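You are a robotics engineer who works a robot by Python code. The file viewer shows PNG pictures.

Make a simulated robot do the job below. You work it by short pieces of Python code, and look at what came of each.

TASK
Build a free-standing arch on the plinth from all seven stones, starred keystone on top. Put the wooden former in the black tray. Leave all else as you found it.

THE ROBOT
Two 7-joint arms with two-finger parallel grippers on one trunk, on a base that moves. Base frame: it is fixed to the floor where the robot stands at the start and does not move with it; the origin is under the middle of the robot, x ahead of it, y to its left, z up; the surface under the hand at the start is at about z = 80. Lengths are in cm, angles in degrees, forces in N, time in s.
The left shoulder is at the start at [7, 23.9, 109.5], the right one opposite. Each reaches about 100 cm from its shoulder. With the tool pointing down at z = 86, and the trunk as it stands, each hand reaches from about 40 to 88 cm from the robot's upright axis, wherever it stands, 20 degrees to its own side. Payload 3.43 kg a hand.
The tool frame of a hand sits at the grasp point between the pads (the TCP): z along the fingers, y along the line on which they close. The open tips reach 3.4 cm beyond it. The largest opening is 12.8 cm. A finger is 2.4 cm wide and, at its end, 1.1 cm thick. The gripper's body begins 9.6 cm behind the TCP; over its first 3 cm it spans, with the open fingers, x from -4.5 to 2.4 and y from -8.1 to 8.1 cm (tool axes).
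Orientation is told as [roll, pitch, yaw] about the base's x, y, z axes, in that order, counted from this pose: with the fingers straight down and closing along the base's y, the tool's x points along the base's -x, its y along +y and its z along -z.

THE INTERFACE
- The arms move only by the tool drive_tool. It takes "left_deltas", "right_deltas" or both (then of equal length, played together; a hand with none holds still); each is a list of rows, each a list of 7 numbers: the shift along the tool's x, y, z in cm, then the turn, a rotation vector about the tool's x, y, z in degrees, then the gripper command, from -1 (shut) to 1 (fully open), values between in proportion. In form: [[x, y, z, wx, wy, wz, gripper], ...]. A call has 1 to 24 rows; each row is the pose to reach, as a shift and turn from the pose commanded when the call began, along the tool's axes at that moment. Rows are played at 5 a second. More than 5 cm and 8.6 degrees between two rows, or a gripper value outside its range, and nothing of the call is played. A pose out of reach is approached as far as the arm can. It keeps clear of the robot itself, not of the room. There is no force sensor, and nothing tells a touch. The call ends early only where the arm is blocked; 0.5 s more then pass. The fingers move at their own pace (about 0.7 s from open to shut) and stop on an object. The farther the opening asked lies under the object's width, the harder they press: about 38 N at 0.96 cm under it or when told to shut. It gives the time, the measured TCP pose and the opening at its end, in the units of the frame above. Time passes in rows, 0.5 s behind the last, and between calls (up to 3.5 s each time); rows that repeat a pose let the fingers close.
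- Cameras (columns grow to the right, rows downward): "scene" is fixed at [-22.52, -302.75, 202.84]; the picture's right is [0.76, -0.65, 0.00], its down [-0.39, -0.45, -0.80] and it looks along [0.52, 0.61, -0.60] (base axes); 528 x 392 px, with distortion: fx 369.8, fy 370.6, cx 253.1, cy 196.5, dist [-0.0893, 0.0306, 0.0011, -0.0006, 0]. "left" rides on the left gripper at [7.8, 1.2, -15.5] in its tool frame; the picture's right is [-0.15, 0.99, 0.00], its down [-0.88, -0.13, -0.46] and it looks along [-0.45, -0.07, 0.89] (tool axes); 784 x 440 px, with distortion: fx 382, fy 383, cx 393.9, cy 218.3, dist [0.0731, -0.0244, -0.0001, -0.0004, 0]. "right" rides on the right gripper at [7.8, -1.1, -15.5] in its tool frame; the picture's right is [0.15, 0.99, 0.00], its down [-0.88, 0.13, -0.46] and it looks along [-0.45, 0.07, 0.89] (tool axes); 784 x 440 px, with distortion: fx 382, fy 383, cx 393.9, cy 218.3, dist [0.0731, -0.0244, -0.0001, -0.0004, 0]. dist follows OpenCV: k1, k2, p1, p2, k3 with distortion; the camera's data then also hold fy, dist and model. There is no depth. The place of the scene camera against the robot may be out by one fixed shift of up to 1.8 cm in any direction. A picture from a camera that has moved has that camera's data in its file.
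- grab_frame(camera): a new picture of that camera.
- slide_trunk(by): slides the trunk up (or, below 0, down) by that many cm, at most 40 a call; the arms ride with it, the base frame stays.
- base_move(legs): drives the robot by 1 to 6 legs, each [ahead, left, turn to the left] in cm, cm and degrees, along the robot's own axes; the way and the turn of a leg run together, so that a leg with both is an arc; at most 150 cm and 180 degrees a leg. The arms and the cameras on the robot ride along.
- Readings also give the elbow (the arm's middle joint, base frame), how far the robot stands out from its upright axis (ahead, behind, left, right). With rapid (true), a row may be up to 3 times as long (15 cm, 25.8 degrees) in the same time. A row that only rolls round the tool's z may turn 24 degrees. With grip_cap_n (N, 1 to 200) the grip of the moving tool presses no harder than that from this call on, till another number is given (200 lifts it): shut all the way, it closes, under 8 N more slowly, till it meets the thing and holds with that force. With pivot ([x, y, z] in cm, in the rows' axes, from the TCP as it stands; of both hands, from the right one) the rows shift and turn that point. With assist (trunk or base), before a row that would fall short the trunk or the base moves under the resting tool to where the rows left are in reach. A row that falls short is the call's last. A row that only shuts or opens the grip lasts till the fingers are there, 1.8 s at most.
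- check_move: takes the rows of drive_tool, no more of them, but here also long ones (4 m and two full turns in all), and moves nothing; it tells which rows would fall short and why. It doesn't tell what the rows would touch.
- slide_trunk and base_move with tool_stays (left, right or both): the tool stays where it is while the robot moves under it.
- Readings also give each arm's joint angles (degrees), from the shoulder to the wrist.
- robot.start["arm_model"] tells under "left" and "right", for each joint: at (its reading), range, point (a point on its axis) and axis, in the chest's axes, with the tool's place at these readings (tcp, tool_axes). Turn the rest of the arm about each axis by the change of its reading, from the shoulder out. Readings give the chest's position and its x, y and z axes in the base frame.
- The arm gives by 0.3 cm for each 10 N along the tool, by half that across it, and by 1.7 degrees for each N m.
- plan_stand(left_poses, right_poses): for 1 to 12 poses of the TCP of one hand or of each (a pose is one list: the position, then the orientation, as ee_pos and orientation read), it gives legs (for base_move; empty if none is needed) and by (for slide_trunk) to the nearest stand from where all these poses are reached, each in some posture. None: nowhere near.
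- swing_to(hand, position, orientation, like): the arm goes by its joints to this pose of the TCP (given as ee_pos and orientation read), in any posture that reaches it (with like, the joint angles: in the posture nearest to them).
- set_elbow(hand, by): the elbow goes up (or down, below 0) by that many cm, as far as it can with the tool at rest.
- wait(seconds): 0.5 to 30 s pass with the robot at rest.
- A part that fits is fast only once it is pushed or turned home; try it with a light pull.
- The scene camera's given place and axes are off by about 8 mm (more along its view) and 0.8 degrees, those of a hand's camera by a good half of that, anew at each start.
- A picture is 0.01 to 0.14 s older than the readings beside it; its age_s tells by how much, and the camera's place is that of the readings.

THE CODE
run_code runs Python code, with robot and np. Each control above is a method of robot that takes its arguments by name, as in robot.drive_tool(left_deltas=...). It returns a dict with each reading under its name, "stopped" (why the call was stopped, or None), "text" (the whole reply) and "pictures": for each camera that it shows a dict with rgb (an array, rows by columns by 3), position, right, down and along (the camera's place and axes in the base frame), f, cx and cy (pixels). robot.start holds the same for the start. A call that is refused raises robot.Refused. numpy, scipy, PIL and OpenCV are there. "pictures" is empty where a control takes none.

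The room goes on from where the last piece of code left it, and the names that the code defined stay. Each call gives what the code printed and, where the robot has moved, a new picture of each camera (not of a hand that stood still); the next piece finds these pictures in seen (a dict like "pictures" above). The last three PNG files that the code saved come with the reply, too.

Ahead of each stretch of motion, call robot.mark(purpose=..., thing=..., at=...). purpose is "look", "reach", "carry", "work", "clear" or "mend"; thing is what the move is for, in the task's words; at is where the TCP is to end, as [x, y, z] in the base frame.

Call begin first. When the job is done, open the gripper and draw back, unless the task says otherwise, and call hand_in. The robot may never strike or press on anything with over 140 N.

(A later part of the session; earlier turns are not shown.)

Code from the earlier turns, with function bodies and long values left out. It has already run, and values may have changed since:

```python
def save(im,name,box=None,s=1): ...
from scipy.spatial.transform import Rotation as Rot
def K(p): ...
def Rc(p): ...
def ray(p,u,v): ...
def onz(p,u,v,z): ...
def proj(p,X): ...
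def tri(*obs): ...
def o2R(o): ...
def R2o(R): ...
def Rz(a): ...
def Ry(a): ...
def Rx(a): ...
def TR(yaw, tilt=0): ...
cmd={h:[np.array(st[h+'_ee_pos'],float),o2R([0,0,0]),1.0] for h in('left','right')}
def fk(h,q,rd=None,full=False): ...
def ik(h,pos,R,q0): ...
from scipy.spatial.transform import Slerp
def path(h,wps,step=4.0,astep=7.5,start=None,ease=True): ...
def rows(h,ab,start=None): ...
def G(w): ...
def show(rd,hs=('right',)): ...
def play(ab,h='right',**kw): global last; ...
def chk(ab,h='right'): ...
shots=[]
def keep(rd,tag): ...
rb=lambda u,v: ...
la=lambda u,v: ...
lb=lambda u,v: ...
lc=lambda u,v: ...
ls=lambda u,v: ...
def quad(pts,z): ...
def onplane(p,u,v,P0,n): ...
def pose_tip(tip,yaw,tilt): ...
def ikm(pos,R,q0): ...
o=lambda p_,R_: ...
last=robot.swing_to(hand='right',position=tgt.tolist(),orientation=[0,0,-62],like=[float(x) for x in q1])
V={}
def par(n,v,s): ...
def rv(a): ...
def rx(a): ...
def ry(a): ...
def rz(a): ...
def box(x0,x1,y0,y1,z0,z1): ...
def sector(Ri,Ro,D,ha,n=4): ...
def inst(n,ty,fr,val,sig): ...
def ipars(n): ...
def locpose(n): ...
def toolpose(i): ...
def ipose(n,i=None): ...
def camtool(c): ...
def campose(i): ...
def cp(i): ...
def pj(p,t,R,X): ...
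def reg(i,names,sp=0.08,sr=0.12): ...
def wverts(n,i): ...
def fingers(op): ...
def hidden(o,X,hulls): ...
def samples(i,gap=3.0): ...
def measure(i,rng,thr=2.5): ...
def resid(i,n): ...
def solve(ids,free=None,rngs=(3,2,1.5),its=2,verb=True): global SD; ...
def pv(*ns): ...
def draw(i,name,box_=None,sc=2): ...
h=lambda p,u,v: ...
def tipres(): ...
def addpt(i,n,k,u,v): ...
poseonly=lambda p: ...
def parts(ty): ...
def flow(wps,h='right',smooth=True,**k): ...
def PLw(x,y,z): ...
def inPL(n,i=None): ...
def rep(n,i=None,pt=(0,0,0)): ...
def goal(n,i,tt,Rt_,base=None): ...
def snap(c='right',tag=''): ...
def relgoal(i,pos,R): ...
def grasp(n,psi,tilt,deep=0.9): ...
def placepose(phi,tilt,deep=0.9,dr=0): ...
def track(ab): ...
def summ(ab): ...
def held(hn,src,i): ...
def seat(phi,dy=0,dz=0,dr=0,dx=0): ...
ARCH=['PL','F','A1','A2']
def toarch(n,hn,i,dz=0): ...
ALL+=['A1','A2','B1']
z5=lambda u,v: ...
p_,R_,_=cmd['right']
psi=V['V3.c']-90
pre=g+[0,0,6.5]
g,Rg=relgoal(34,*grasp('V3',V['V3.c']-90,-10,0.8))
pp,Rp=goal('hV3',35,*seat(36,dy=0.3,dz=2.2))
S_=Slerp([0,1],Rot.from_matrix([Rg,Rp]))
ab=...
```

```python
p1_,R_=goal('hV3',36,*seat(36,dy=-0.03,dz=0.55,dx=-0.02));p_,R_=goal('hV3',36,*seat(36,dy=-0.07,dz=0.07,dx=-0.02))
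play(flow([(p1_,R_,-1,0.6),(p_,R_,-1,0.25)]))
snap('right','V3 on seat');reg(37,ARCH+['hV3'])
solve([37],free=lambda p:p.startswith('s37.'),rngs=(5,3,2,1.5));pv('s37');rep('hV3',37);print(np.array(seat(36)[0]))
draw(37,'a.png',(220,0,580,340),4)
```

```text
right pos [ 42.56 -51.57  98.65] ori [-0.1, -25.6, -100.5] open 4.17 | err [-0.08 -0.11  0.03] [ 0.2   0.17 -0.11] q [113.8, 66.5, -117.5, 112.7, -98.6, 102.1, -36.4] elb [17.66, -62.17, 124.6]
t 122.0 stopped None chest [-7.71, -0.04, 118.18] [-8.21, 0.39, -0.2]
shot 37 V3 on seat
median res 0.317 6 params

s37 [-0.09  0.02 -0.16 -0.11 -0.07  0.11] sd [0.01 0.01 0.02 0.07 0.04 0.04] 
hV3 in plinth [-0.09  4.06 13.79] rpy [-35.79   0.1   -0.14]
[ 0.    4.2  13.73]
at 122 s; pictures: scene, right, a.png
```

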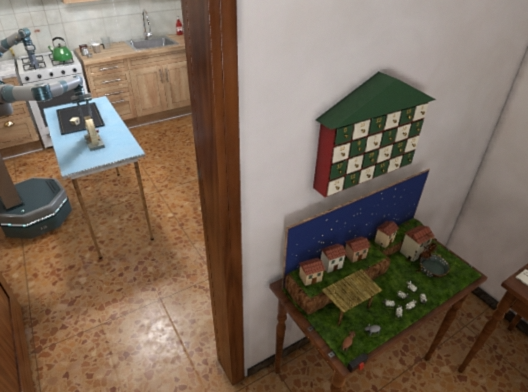

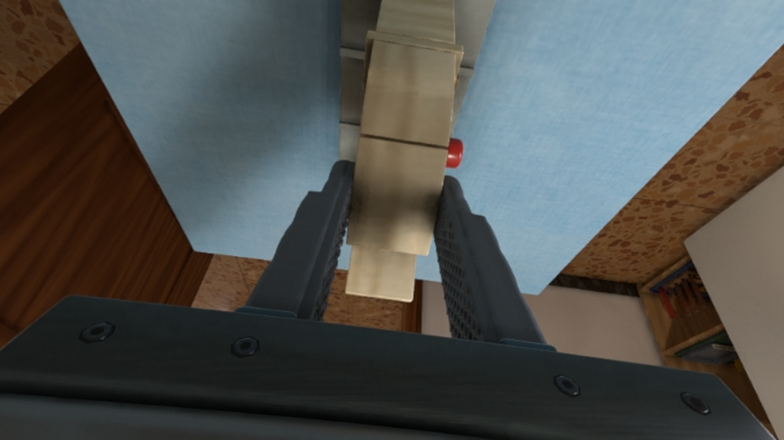

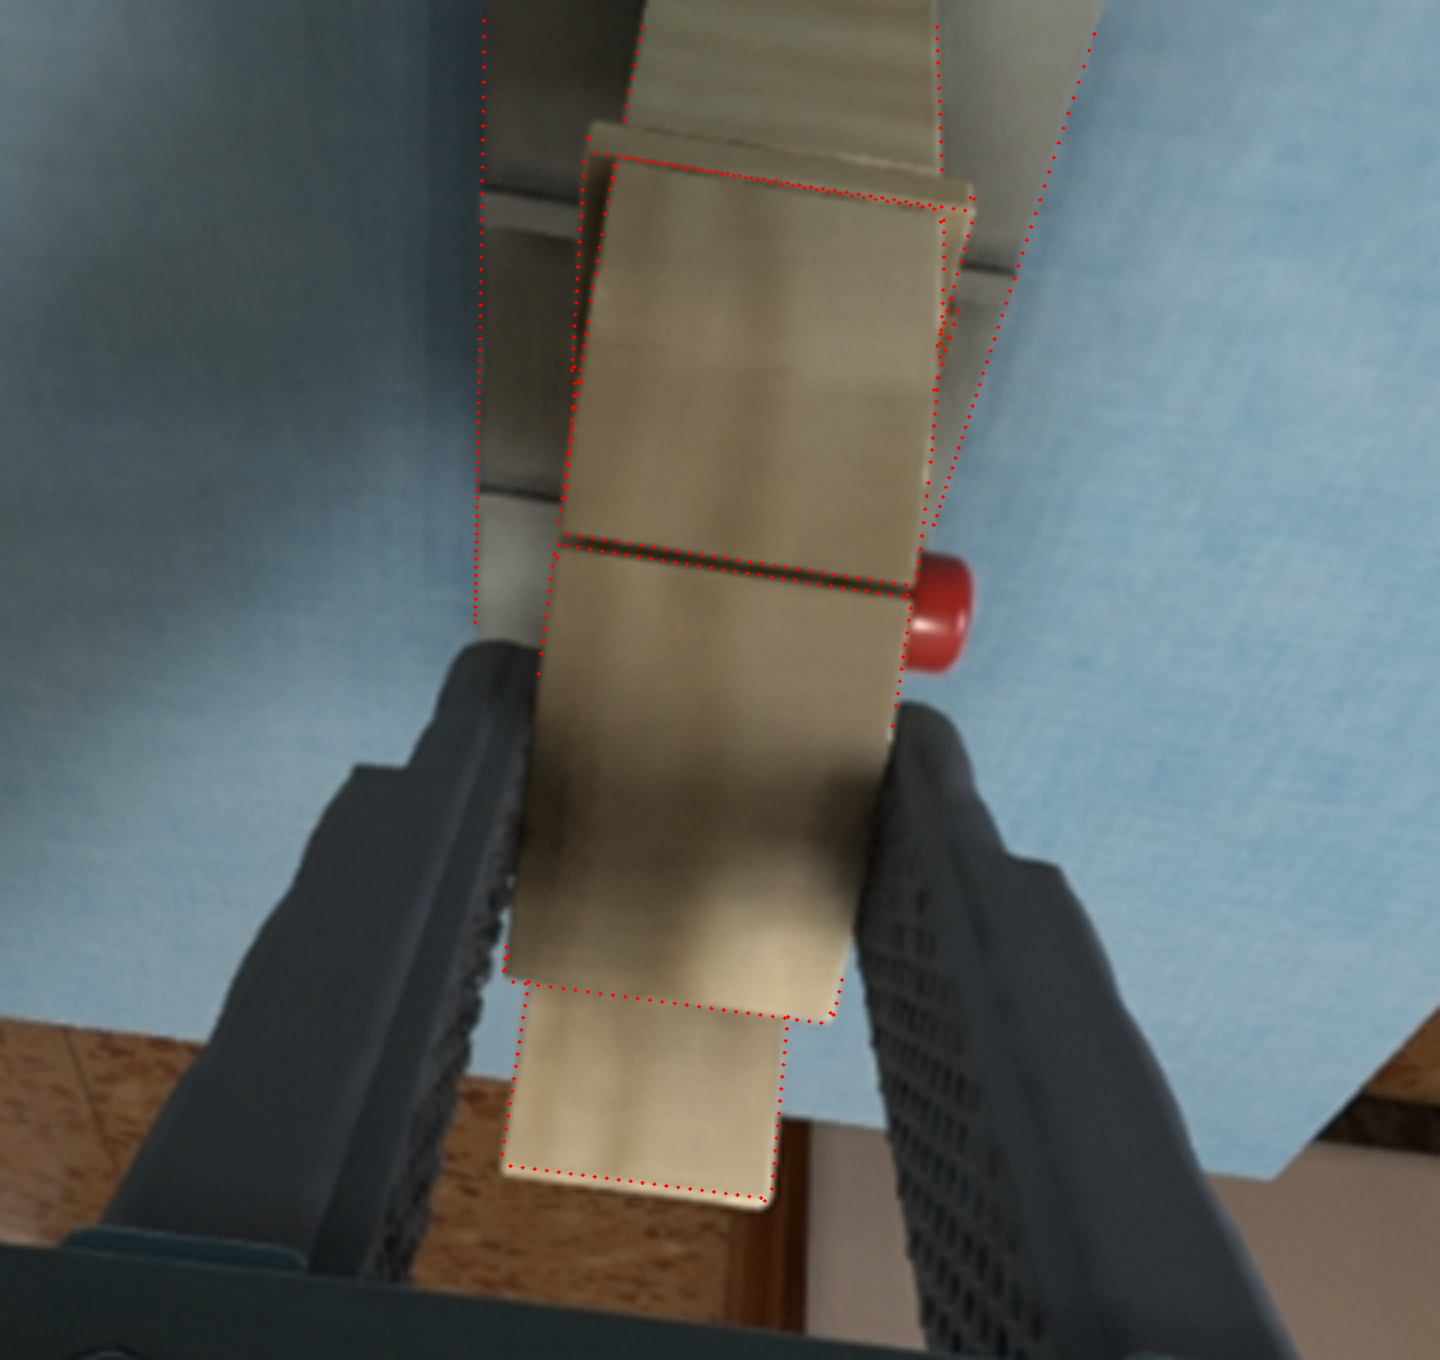

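```python
p_,R_,_=cmd['right'];p_=p_+locpose('PL')[1]@np.array([0.04,0.08,-0.05])
play([(p_,R_,-1)]*2)
robot.mark(purpose='clear',thing='fourth wedge stone',at=(p_-R_[:,2]*5).tolist())
play([(p_,R_,G(6.6))])
inst('C1','vous','plinth',[-0.06,4.15,13.72,-36,0,0],[.1,.1,.06,.7,.3,.7]);ARCH.append('C1');ALL.append('C1')
snap('right','V3 released');reg(38,ARCH)
solve([38],free=lambda p:p.split('.')[0] in('s38','C1'),rngs=(3,2,1.5));pv('s38','C1')
draw(38,'a.png',(300,0,500,330),4)
```

```text
right pos [ 42.69 -51.51  98.57] ori [-0.1, -25.6, -100.5] open 4.17 | err [-0.01 -0.13  0.  ] [ 0.2   0.17 -0.11] q [113.7, 66.4, -117.5, 112.6, -98.6, 102.1, -36.3] elb [17.61, -61.78, 125.05]
t 122.5 stopped None chest [-7.71, -0.04, 118.18] [-8.21, 0.39, -0.2]
right pos [ 42.7  -51.42  98.46] ori [-0.2, -25.7, -100.5] open 6.6 | err [ 0.   -0.04 -0.11] [ 0.12  0.28 -0.15] q [113.6, 66.2, -117.5, 112.5, -98.5, 102.1, -36.3] elb [18.0, -61.96, 124.6]
t 123.1 stopped None chest [-7.72, -0.02, 118.18] [-8.21, 0.39, -0.2]
shot 38 V3 released
median res 0.257 12 params

s38 [ 0.04 -0.07 -0.04 -0.11 -0.03  0.14] sd [0.01 0.01 0.01 0.06 0.04 0.04] 
C1 [ -0.06   4.07  13.7  -34.82  -0.03  -0.11] sd [0.01 0.03 0.02 0.48 0.27 0.29]
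at 123 s; pictures: scene, right, a.png
```

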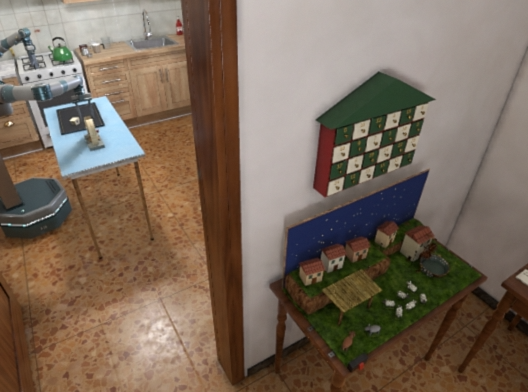

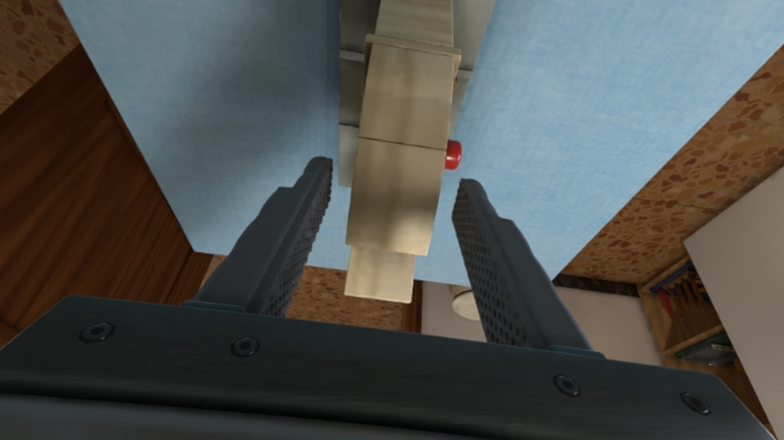

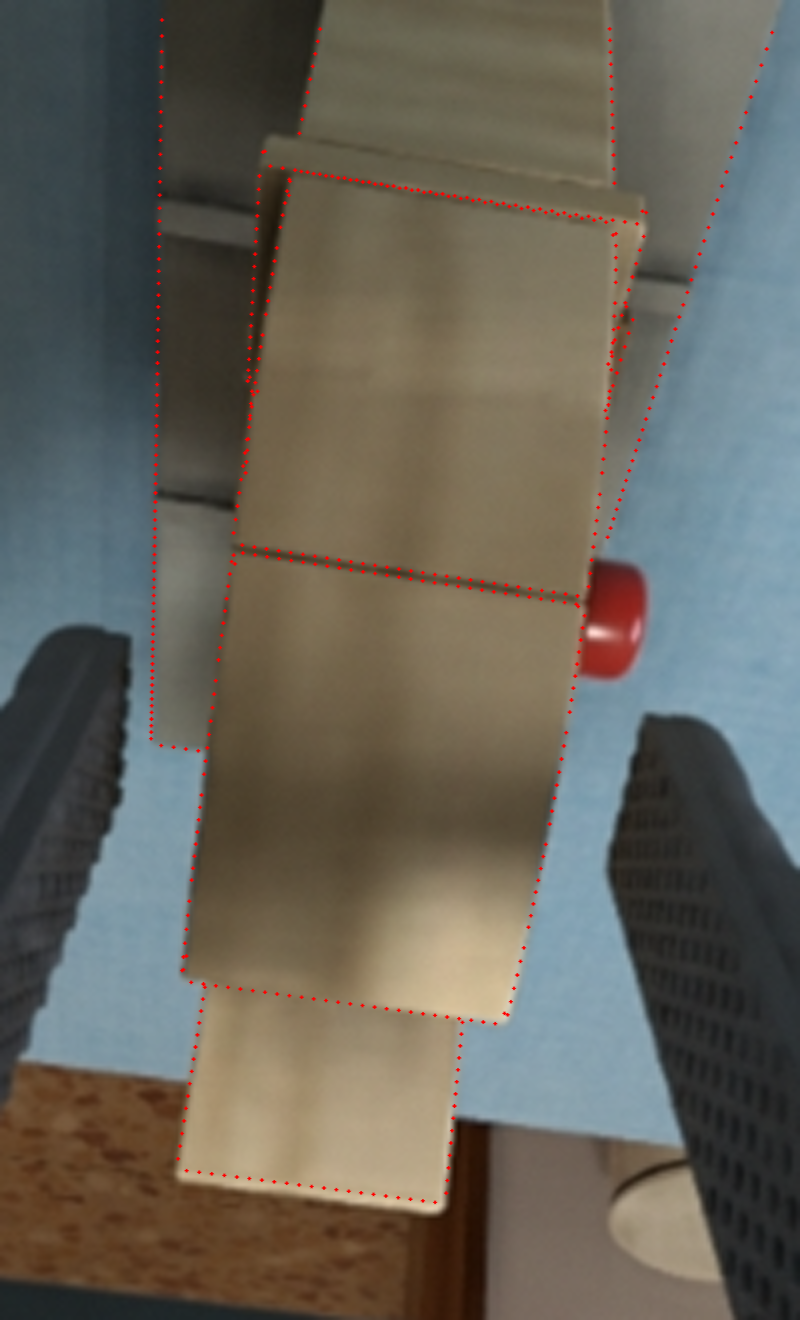

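```python
p_,R_,_=cmd['right'];pv('K3')
psi=V['K3.c']-270;g,Rg=grasp('K3',psi,0,0.4);pre=g+[0,0,7]
ab=flow([(p_-R_[:,2]*4.5,R_,G(6.6),2),(p_-R_[:,2]*5+[1,7,0],TR(-108,20),G(6.6),3.5),(pre+[0,-3,3],TR(psi+4,2),G(6.6),4),(pre,Rg,G(6.6),2.2)]);summ(ab+[(g,Rg,0)]);chk(ab+[(g,Rg,0)])
robot.mark(purpose='reach',thing='starred keystone',at=g.tolist())
play(ab)
snap('right','above K');reg(39,ALL)
solve([39],free=lambda p:p.startswith('s39.'),rngs=(5,3,2));pv('s39')
draw(39,'a.png')
```

```text
K3 [ 41.83 -18.26   0.     0.     0.   121.79] sd [0 0 0 0 0 0] 
n 17 end q [  95.   40. -112.  121.  -97.   72.   49.] maxerr 0.0 elbow end [ 33. -49. 120.] lowest [ 33. -49. 120.]
every row is in reach
right pos [ 41.86 -18.36  92.36] ori [0.0, -0.2, -148.2] open 6.6 | err [ 0.03 -0.1  -0.17] [-0.11  0.17  0.01] q [102.1, 41.5, -108.9, 123.3, -88.3, 76.1, 48.3] elb [32.59, -49.83, 123.98]
t 127.6 stopped None chest [-7.5, 0.14, 118.09] [-8.21, 0.39, -0.2]
shot 39 above K
median res 0.173 6 params

s39 [ 0.05  0.05 -0.03 -0.08 -0.03 -0.06] sd [0.02 0.01 0.03 0.07 0.11 0.03]
at 128 s; pictures: scene, right, a.png
```

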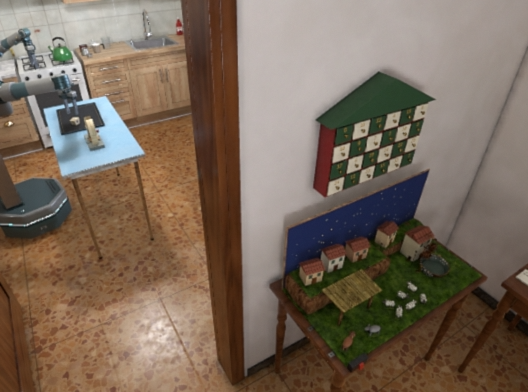

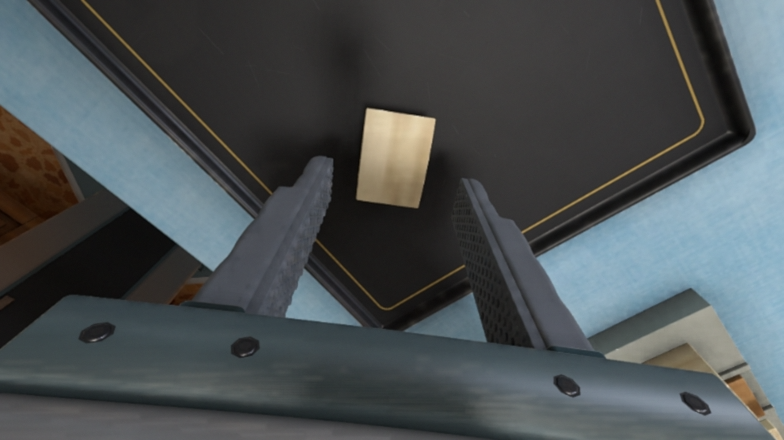

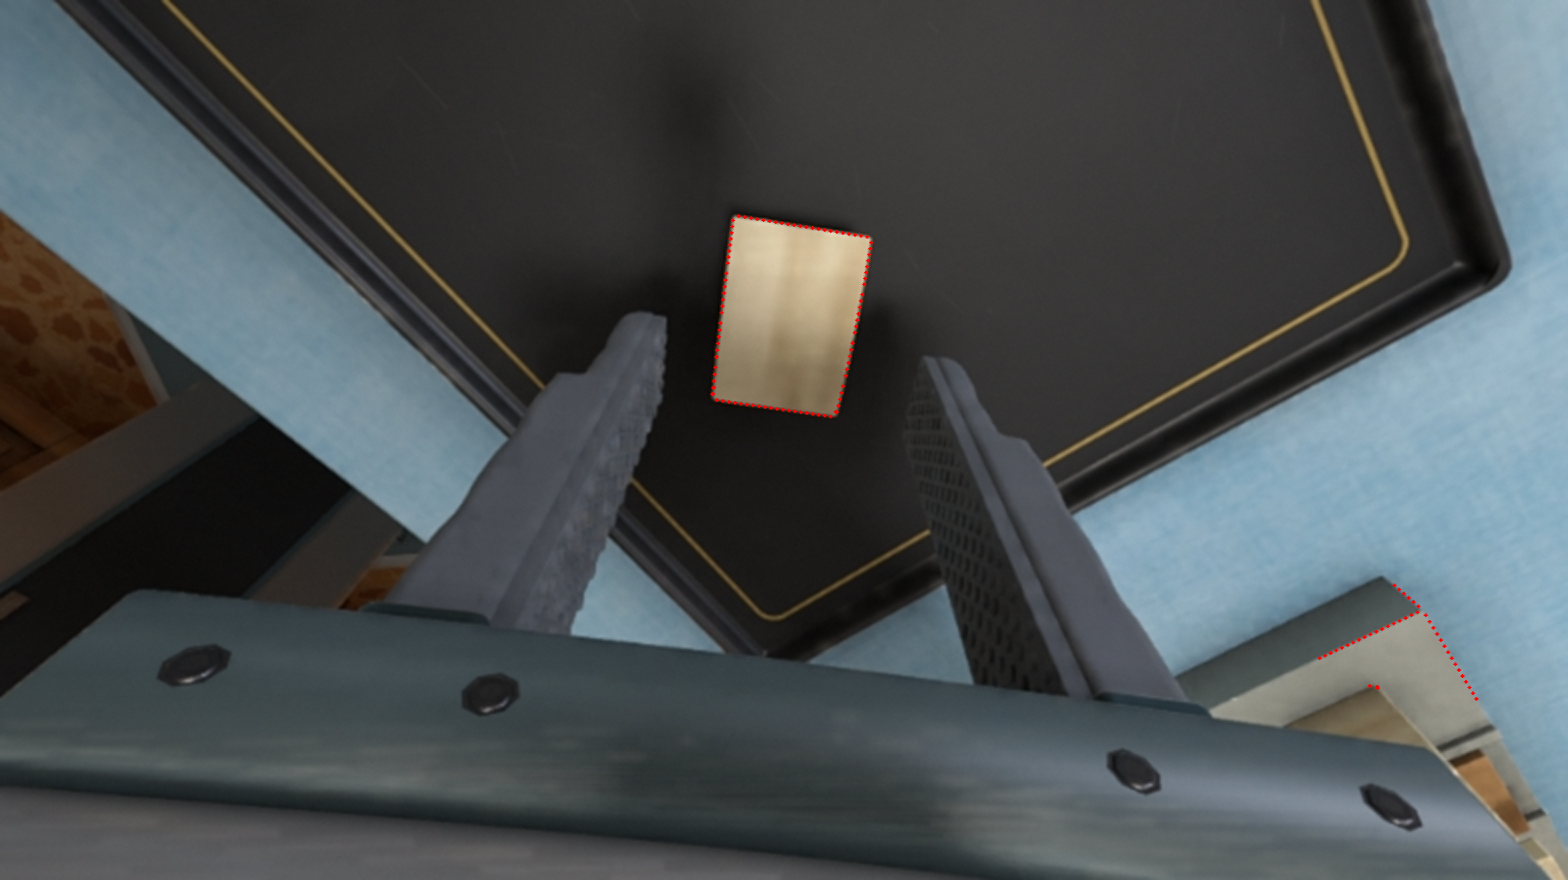

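```python
solve(range(40),rngs=(2,1.5));pv('K3','C1','C2','s39');pv('Rk','hk','Ri','Ro','H','Rf','zf')
g,Rg=relgoal(39,*grasp('K3',V['K3.c']-270,0,0.3))
robot.mark(purpose='reach',thing='starred keystone',at=g.tolist())
play(flow([(g+[0,0,2],Rg,G(6.4),2),(g,Rg,G(6.0),1.1)])+[(g,Rg,-1)])
snap('right','K gripped')
inst('hK','key','tool',[0,0,-3.1,0,0,0],[.05,.2,.2,1,1,.5]);ALL.remove('K3');reg(40,ALL+['hK'])
solve([40],free=lambda p:p.split('.')[0] in('hK','s40'),rngs=(5,3,2,1.5));pv('hK','s40');held('hK','K3',40)
assert 4.0<last['right_opening']<4.4
pp,Rp=goal('hK',40,*seat(0,dz=3.2));print(pp,R2o(Rp));S_=Slerp([0,1],Rot.from_matrix([Rg,Rp]))
ab=flow([(g+[0,0,3],Rg,-1,1.5),(g+[0,-2,10],S_(0.1).as_matrix(),-1,3),(PLw(0,13,24.5),S_(0.9).as_matrix(),-1,4),(PLw(0,1,24.3),Rp,-1,3.2),(pp,Rp,-1,1.3)]);summ(ab);chk(ab)
```

```text
median res 0.199 387 params

K3 [ 41.83 -18.27   0.     0.     0.   121.98] sd [0.02 0.03 0.   0.   0.   0.15] 
C1 [ -0.06   4.08  13.71 -34.82  -0.01   0.08] sd [0.02 0.03 0.03 0.48 0.27 0.28] 
C2 [ 0.01 -4.13 13.69 36.56  0.2  -0.14] sd [0.01 0.02 0.02 0.18 0.18 0.16] 
s39 [ 0.04  0.03 -0.03 -0.05 -0.02 -0.05] sd [0.03 0.03 0.04 0.08 0.11 0.05] 
Rk=9.74(0.02) hk=17.97(0.05) Ri=5.52(0.02) Ro=8.76(0.01) H=7.95(0.01) Rf=5.44(0.02) zf=8.00(0.04) 
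right pos [ 41.98 -18.16  85.67] ori [-0.1, -0.2, -148.2] open 4.19 | err [ 0.11  0.02 -0.08] [-0.02  0.22 -0.18] q [95.8, 40.2, -112.3, 121.4, -95.9, 71.9, 49.4] elb [33.6, -49.16, 120.42]
t 130.7 stopped None chest [-7.5, 0.14, 118.06] [-8.21, 0.39, -0.2]
shot 40 K gripped
median res 0.147 12 params

hK [-0.02 -0.07 -3.23  0.11 -0.05  0.13] sd [0.02 0.03 0.04 0.32 0.47 0.13] 
s40 [ 0.06  0.    0.    0.   -0.01  0.06] sd [0.06 0.08 0.08 0.12 0.12 0.11] 
from tray [ 0.02 -0.08 -3.24] [ 0.28 -0.03  0.12]
[ 41.77 -56.53 103.87] [   0.03    0.   -100.02]
n 21 end q [ 115.   79. -105.  100.  -84.   98.  -60.] maxerr 0.0 elbow end [  9. -65. 122.] lowest [ 34. -49. 121.]
every row is in reach
at 131 s; pictures: scene, right
```

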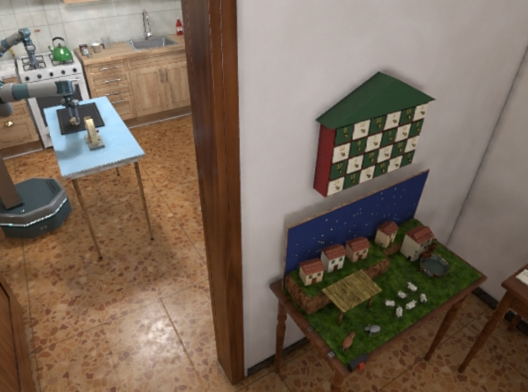

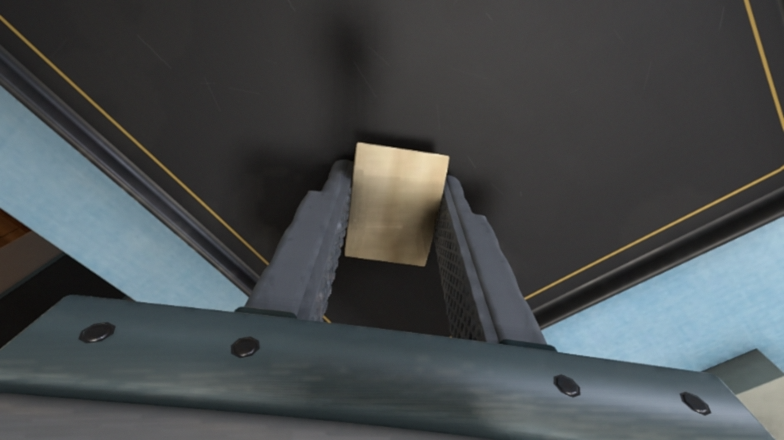

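```python
robot.mark(purpose='carry',thing='starred keystone into the crown of the arch',at=goal('hK',40,*seat(0))[0].tolist())
play(ab)
snap('right','K over seat');reg(41,ARCH+['hK'])
solve([41],free=lambda p:p.startswith('s41.'),rngs=(5,3));solve(range(42),rngs=(2,1.5));pv('PL','F','B1','B2','C1','C2','hK','s41');rep('hK',41);print(np.array(seat(0)[0]))
draw(41,'a.png',(220,0,580,340),4)
```

```text
right pos [ 41.69 -56.51 103.92] ori [0.1, 0.0, -100.0] open 4.19 | err [-0.08  0.02  0.05] [-0.01 -0.07  0.02] q [114.5, 79.4, -103.6, 100.8, -83.8, 99.2, -58.6] elb [9.26, -65.63, 121.76]
t 136.0 stopped None chest [-7.66, -0.03, 118.0] [-8.21, 0.39, -0.2]
shot 41 K over seat
median res 0.425 6 params
median res 0.2 405 params

PL [ 41.8  -56.62  82.36   0.     0.   -10.13] sd [0.02 0.02 0.03 0.   0.   0.03] 
F [-0.02 -0.    0.    0.    0.   -0.16] sd [0.01 0.01 0.   0.   0.   0.05] 
B1 [ -0.07   6.79  10.19 -71.93  -0.01   0.07] sd [0.01 0.02 0.01 0.05 0.04 0.1 ] 
B2 [ 0.05 -6.72 10.17 71.98 -0.   -0.2 ] sd [0.01 0.02 0.02 0.05 0.05 0.14] 
C1 [ -0.06   4.08  13.75 -36.16   0.03   0.04] sd [0.02 0.02 0.02 0.21 0.25 0.21] 
C2 [ 0.01 -4.13 13.7  36.55  0.21 -0.14] sd [0.01 0.02 0.02 0.18 0.18 0.15] 
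hK [-0.02 -0.08 -3.25  0.23  0.03  0.08] sd [0.01 0.02 0.03 0.23 0.24 0.1 ] 
s41 [-0.2  -0.04  0.05  0.03  0.14  0.04] sd [0.02 0.03 0.04 0.09 0.05 0.08] 
hK in plinth [ 0.01  0.01 18.35] rpy [0.23 0.   0.3 ]
[ 0.   0.  15.1]
at 136 s; pictures: scene, right, a.png
```

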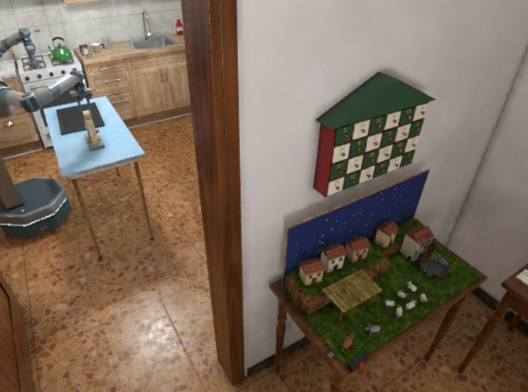

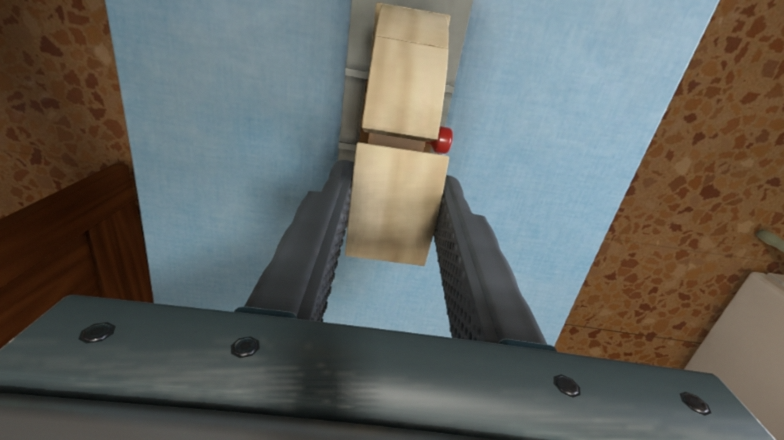

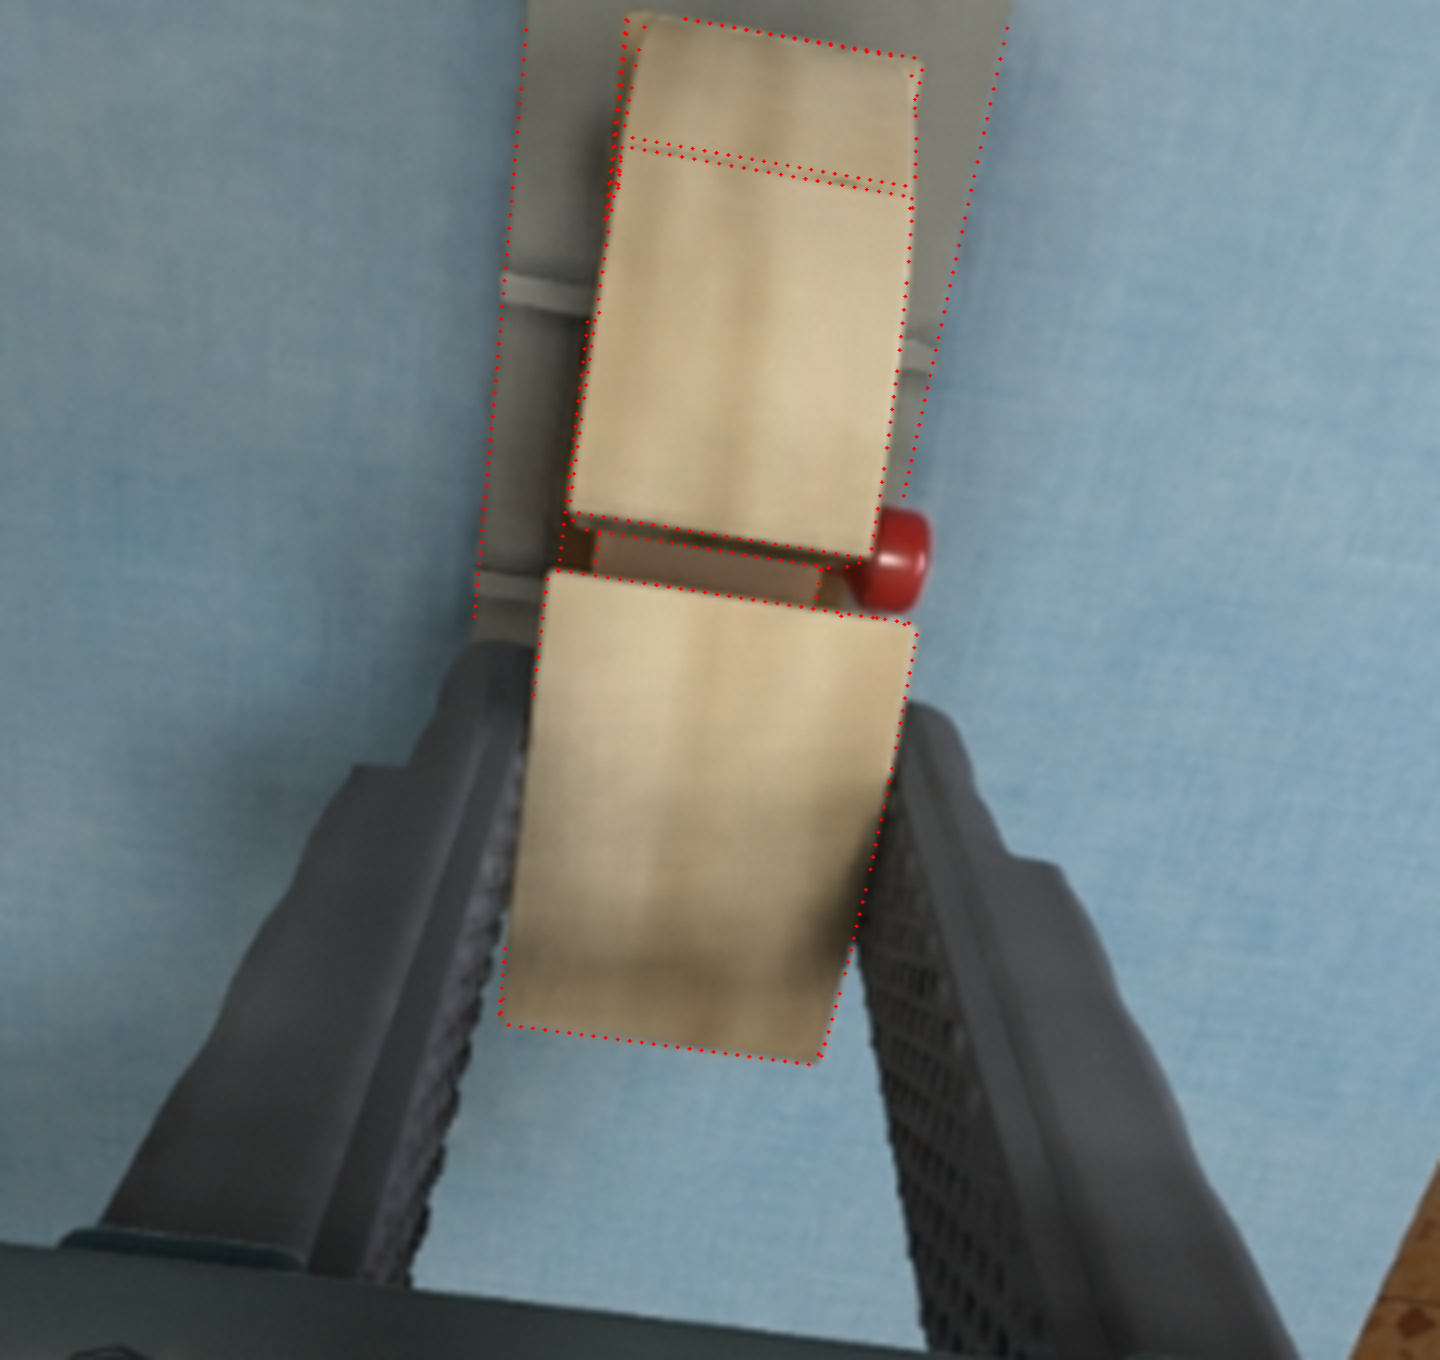

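```python
p1_,R_=goal('hK',41,*seat(0,dy=-0.025,dz=1.0,dx=-0.03));p_,R_=goal('hK',41,*seat(0,dy=-0.025,dz=0.36,dx=-0.03))
play(flow([(p1_,R_,-1,0.7),(p_,R_,-1,0.22)]))
snap('right','K on seat');reg(42,ARCH+['hK'])
solve([42],free=lambda p:p.startswith('s42.'),rngs=(5,3,2,1.5));pv('s42');rep('hK',42);print(np.array(seat(0)[0]))
draw(42,'a.png',(220,0,580,340),4);save(shots[42]['p']['rgb'],'b.png',(320,0,500,200),6)
```

```text
right pos [ 41.68 -56.49 101.05] ori [0.0, 0.0, -100.5] open 4.19 | err [-0.04  0.06  0.08] [ 0.23 -0.01 -0.18] q [114.7, 80.0, -107.9, 101.8, -84.7, 95.3, -58.2] elb [8.68, -65.63, 121.35]
t 138.2 stopped None chest [-7.58, -0.02, 117.85] [-8.21, 0.39, -0.2]
shot 42 K on seat
median res 0.36 6 params

s42 [ 0.06 -0.01 -0.22  0.14  0.08 -0.01] sd [0.01 0.01 0.01 0.05 0.04 0.06] 
hK in plinth [-0.12 -0.06 15.25] rpy [ 0.28  0.09 -0.16]
[ 0.   0.  15.1]
at 138 s; pictures: scene, right, a.png, b.png
```

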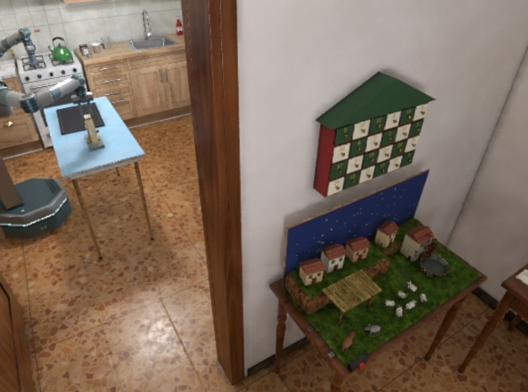

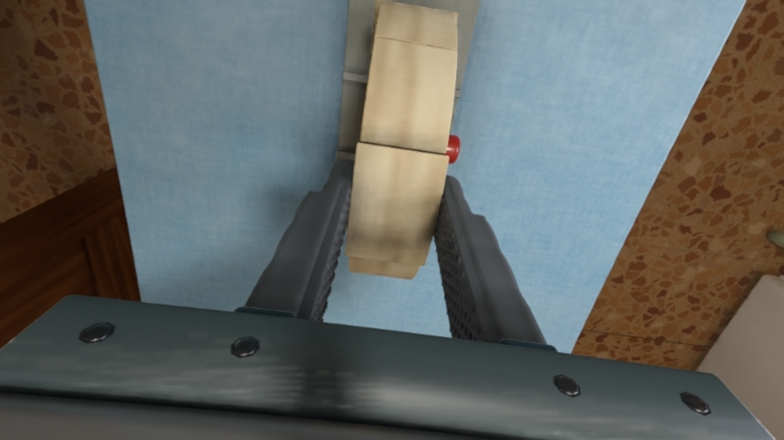

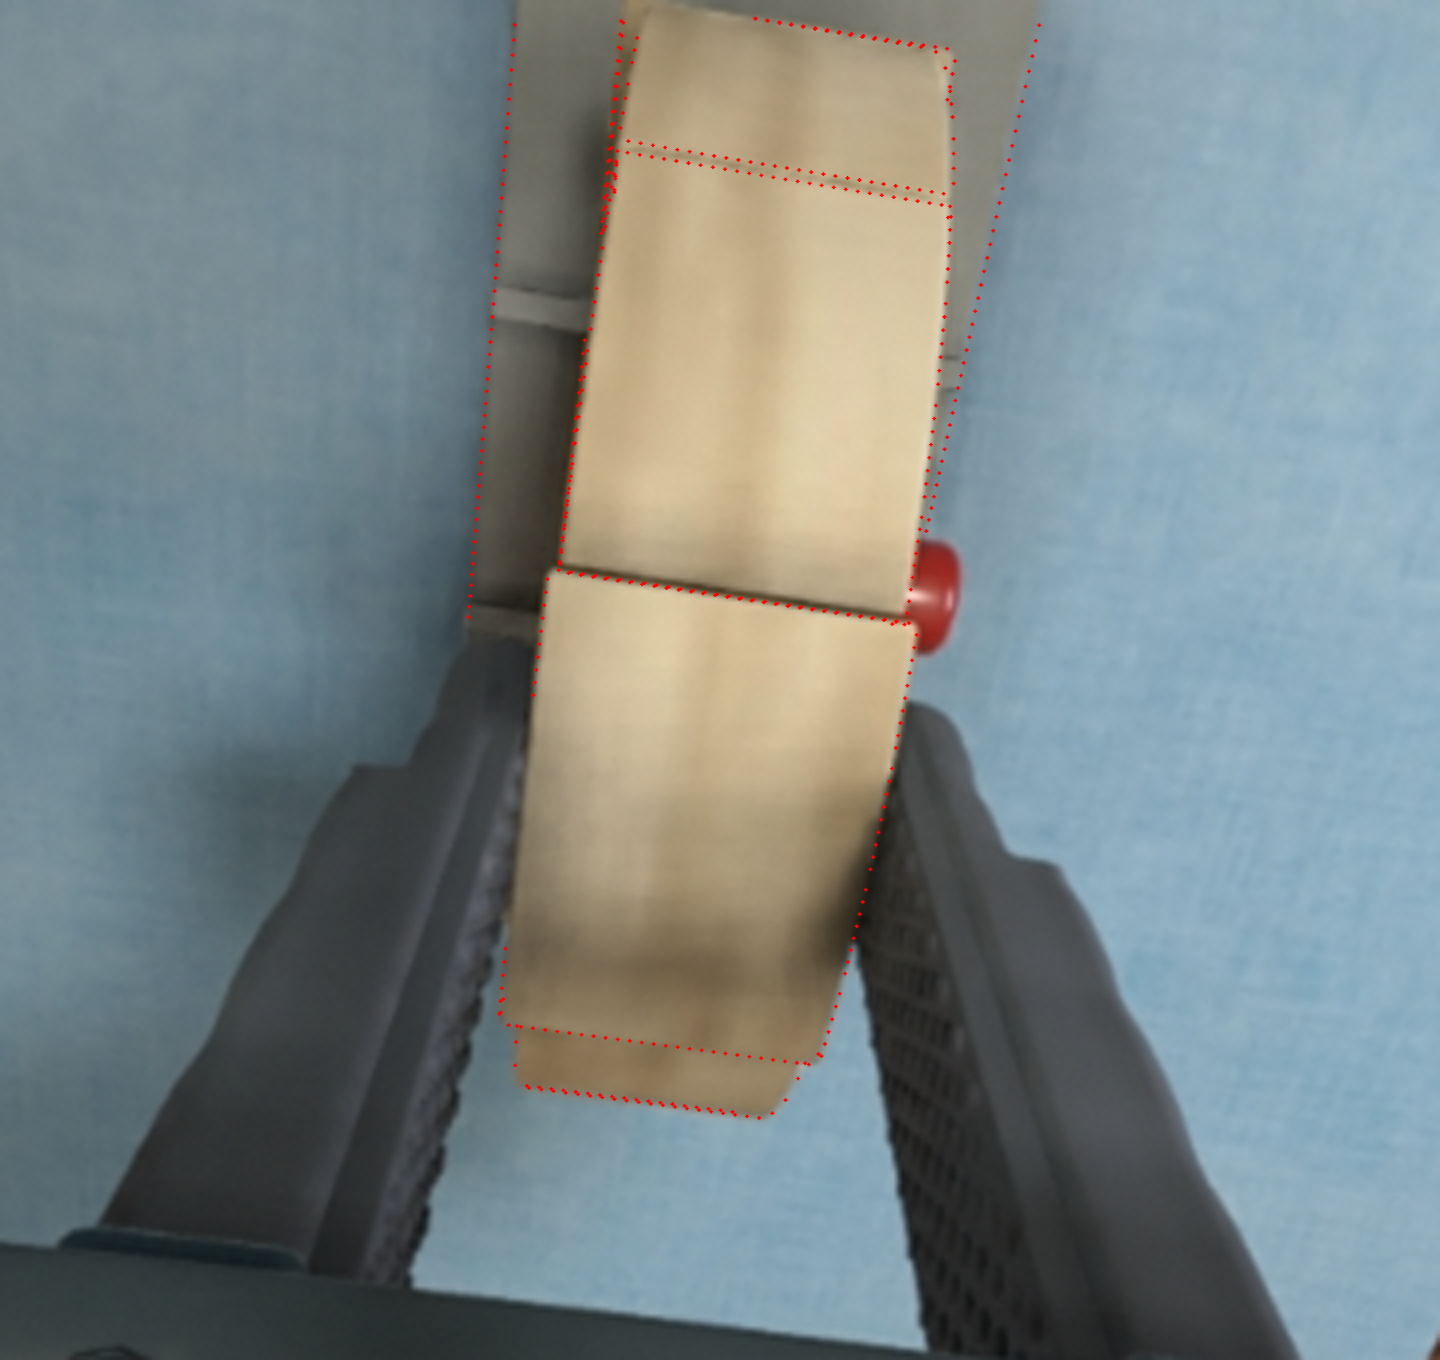

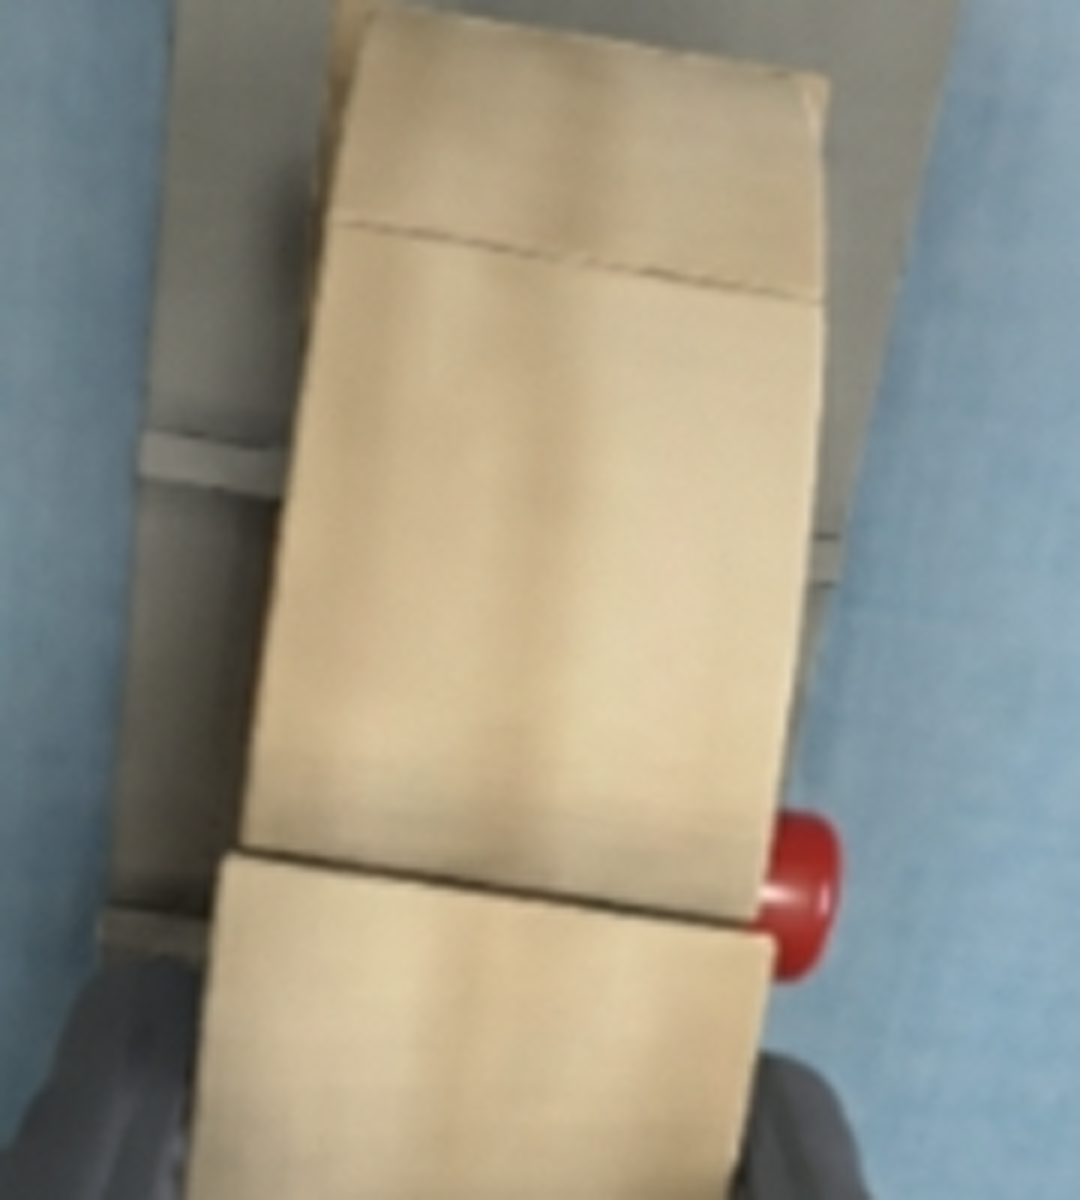

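```python
p_,R_,_=cmd['right'];p_=p_+locpose('PL')[1]@np.array([0.07,0.02,-0.09])
play([(p_,R_,-1)]*2)
robot.mark(purpose='clear',thing='starred keystone',at=(p_+[0,0,5]).tolist())
play([(p_,R_,G(6.8))])
inst('KA','key','plinth',[-0.05,-0.03,15.2,0,0,0],[.1,.1,.15,.7,.3,.7]);ARCH.append('KA');ALL.append('KA')
snap('right','K released');reg(43,ARCH)
solve([43],free=lambda p:p.split('.')[0] in('s43','KA'),rngs=(3,2,1.5));pv('s43','KA')
draw(43,'a.png',(300,0,500,330),4);save(shots[43]['p']['rgb'],'b.png',(320,0,500,300),4)
```

```text
right pos [ 41.68 -56.51 100.89] ori [0.0, 0.0, -100.5] open 4.19 | err [-0.12  0.03  0.01] [ 0.23 -0.01 -0.18] q [114.6, 80.0, -107.9, 101.8, -84.7, 95.2, -58.2] elb [8.65, -65.95, 121.38]
t 138.8 stopped None chest [-7.58, -0.02, 117.85] [-8.21, 0.39, -0.2]
right pos [ 41.72 -56.46 100.91] ori [-0.1, 0.0, -100.5] open 6.8 | err [-0.08  0.08  0.03] [ 0.25  0.09 -0.19] q [114.5, 79.9, -107.9, 101.7, -84.7, 95.2, -58.2] elb [9.0, -65.31, 121.38]
t 139.4 stopped None chest [-7.6, 0.01, 117.85] [-8.21, 0.39, -0.2]
shot 43 K released
median res 0.316 12 params

s43 [-0.01 -0.01 -0.13 -0.3   0.05 -0.05] sd [0.01 0.01 0.02 0.07 0.04 0.05] 
KA [-0.09  0.03 14.88  0.15  0.01 -0.13] sd [0.01 0.02 0.03 0.31 0.27 0.14]
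at 139 s; pictures: scene, right, a.png, b.png
```

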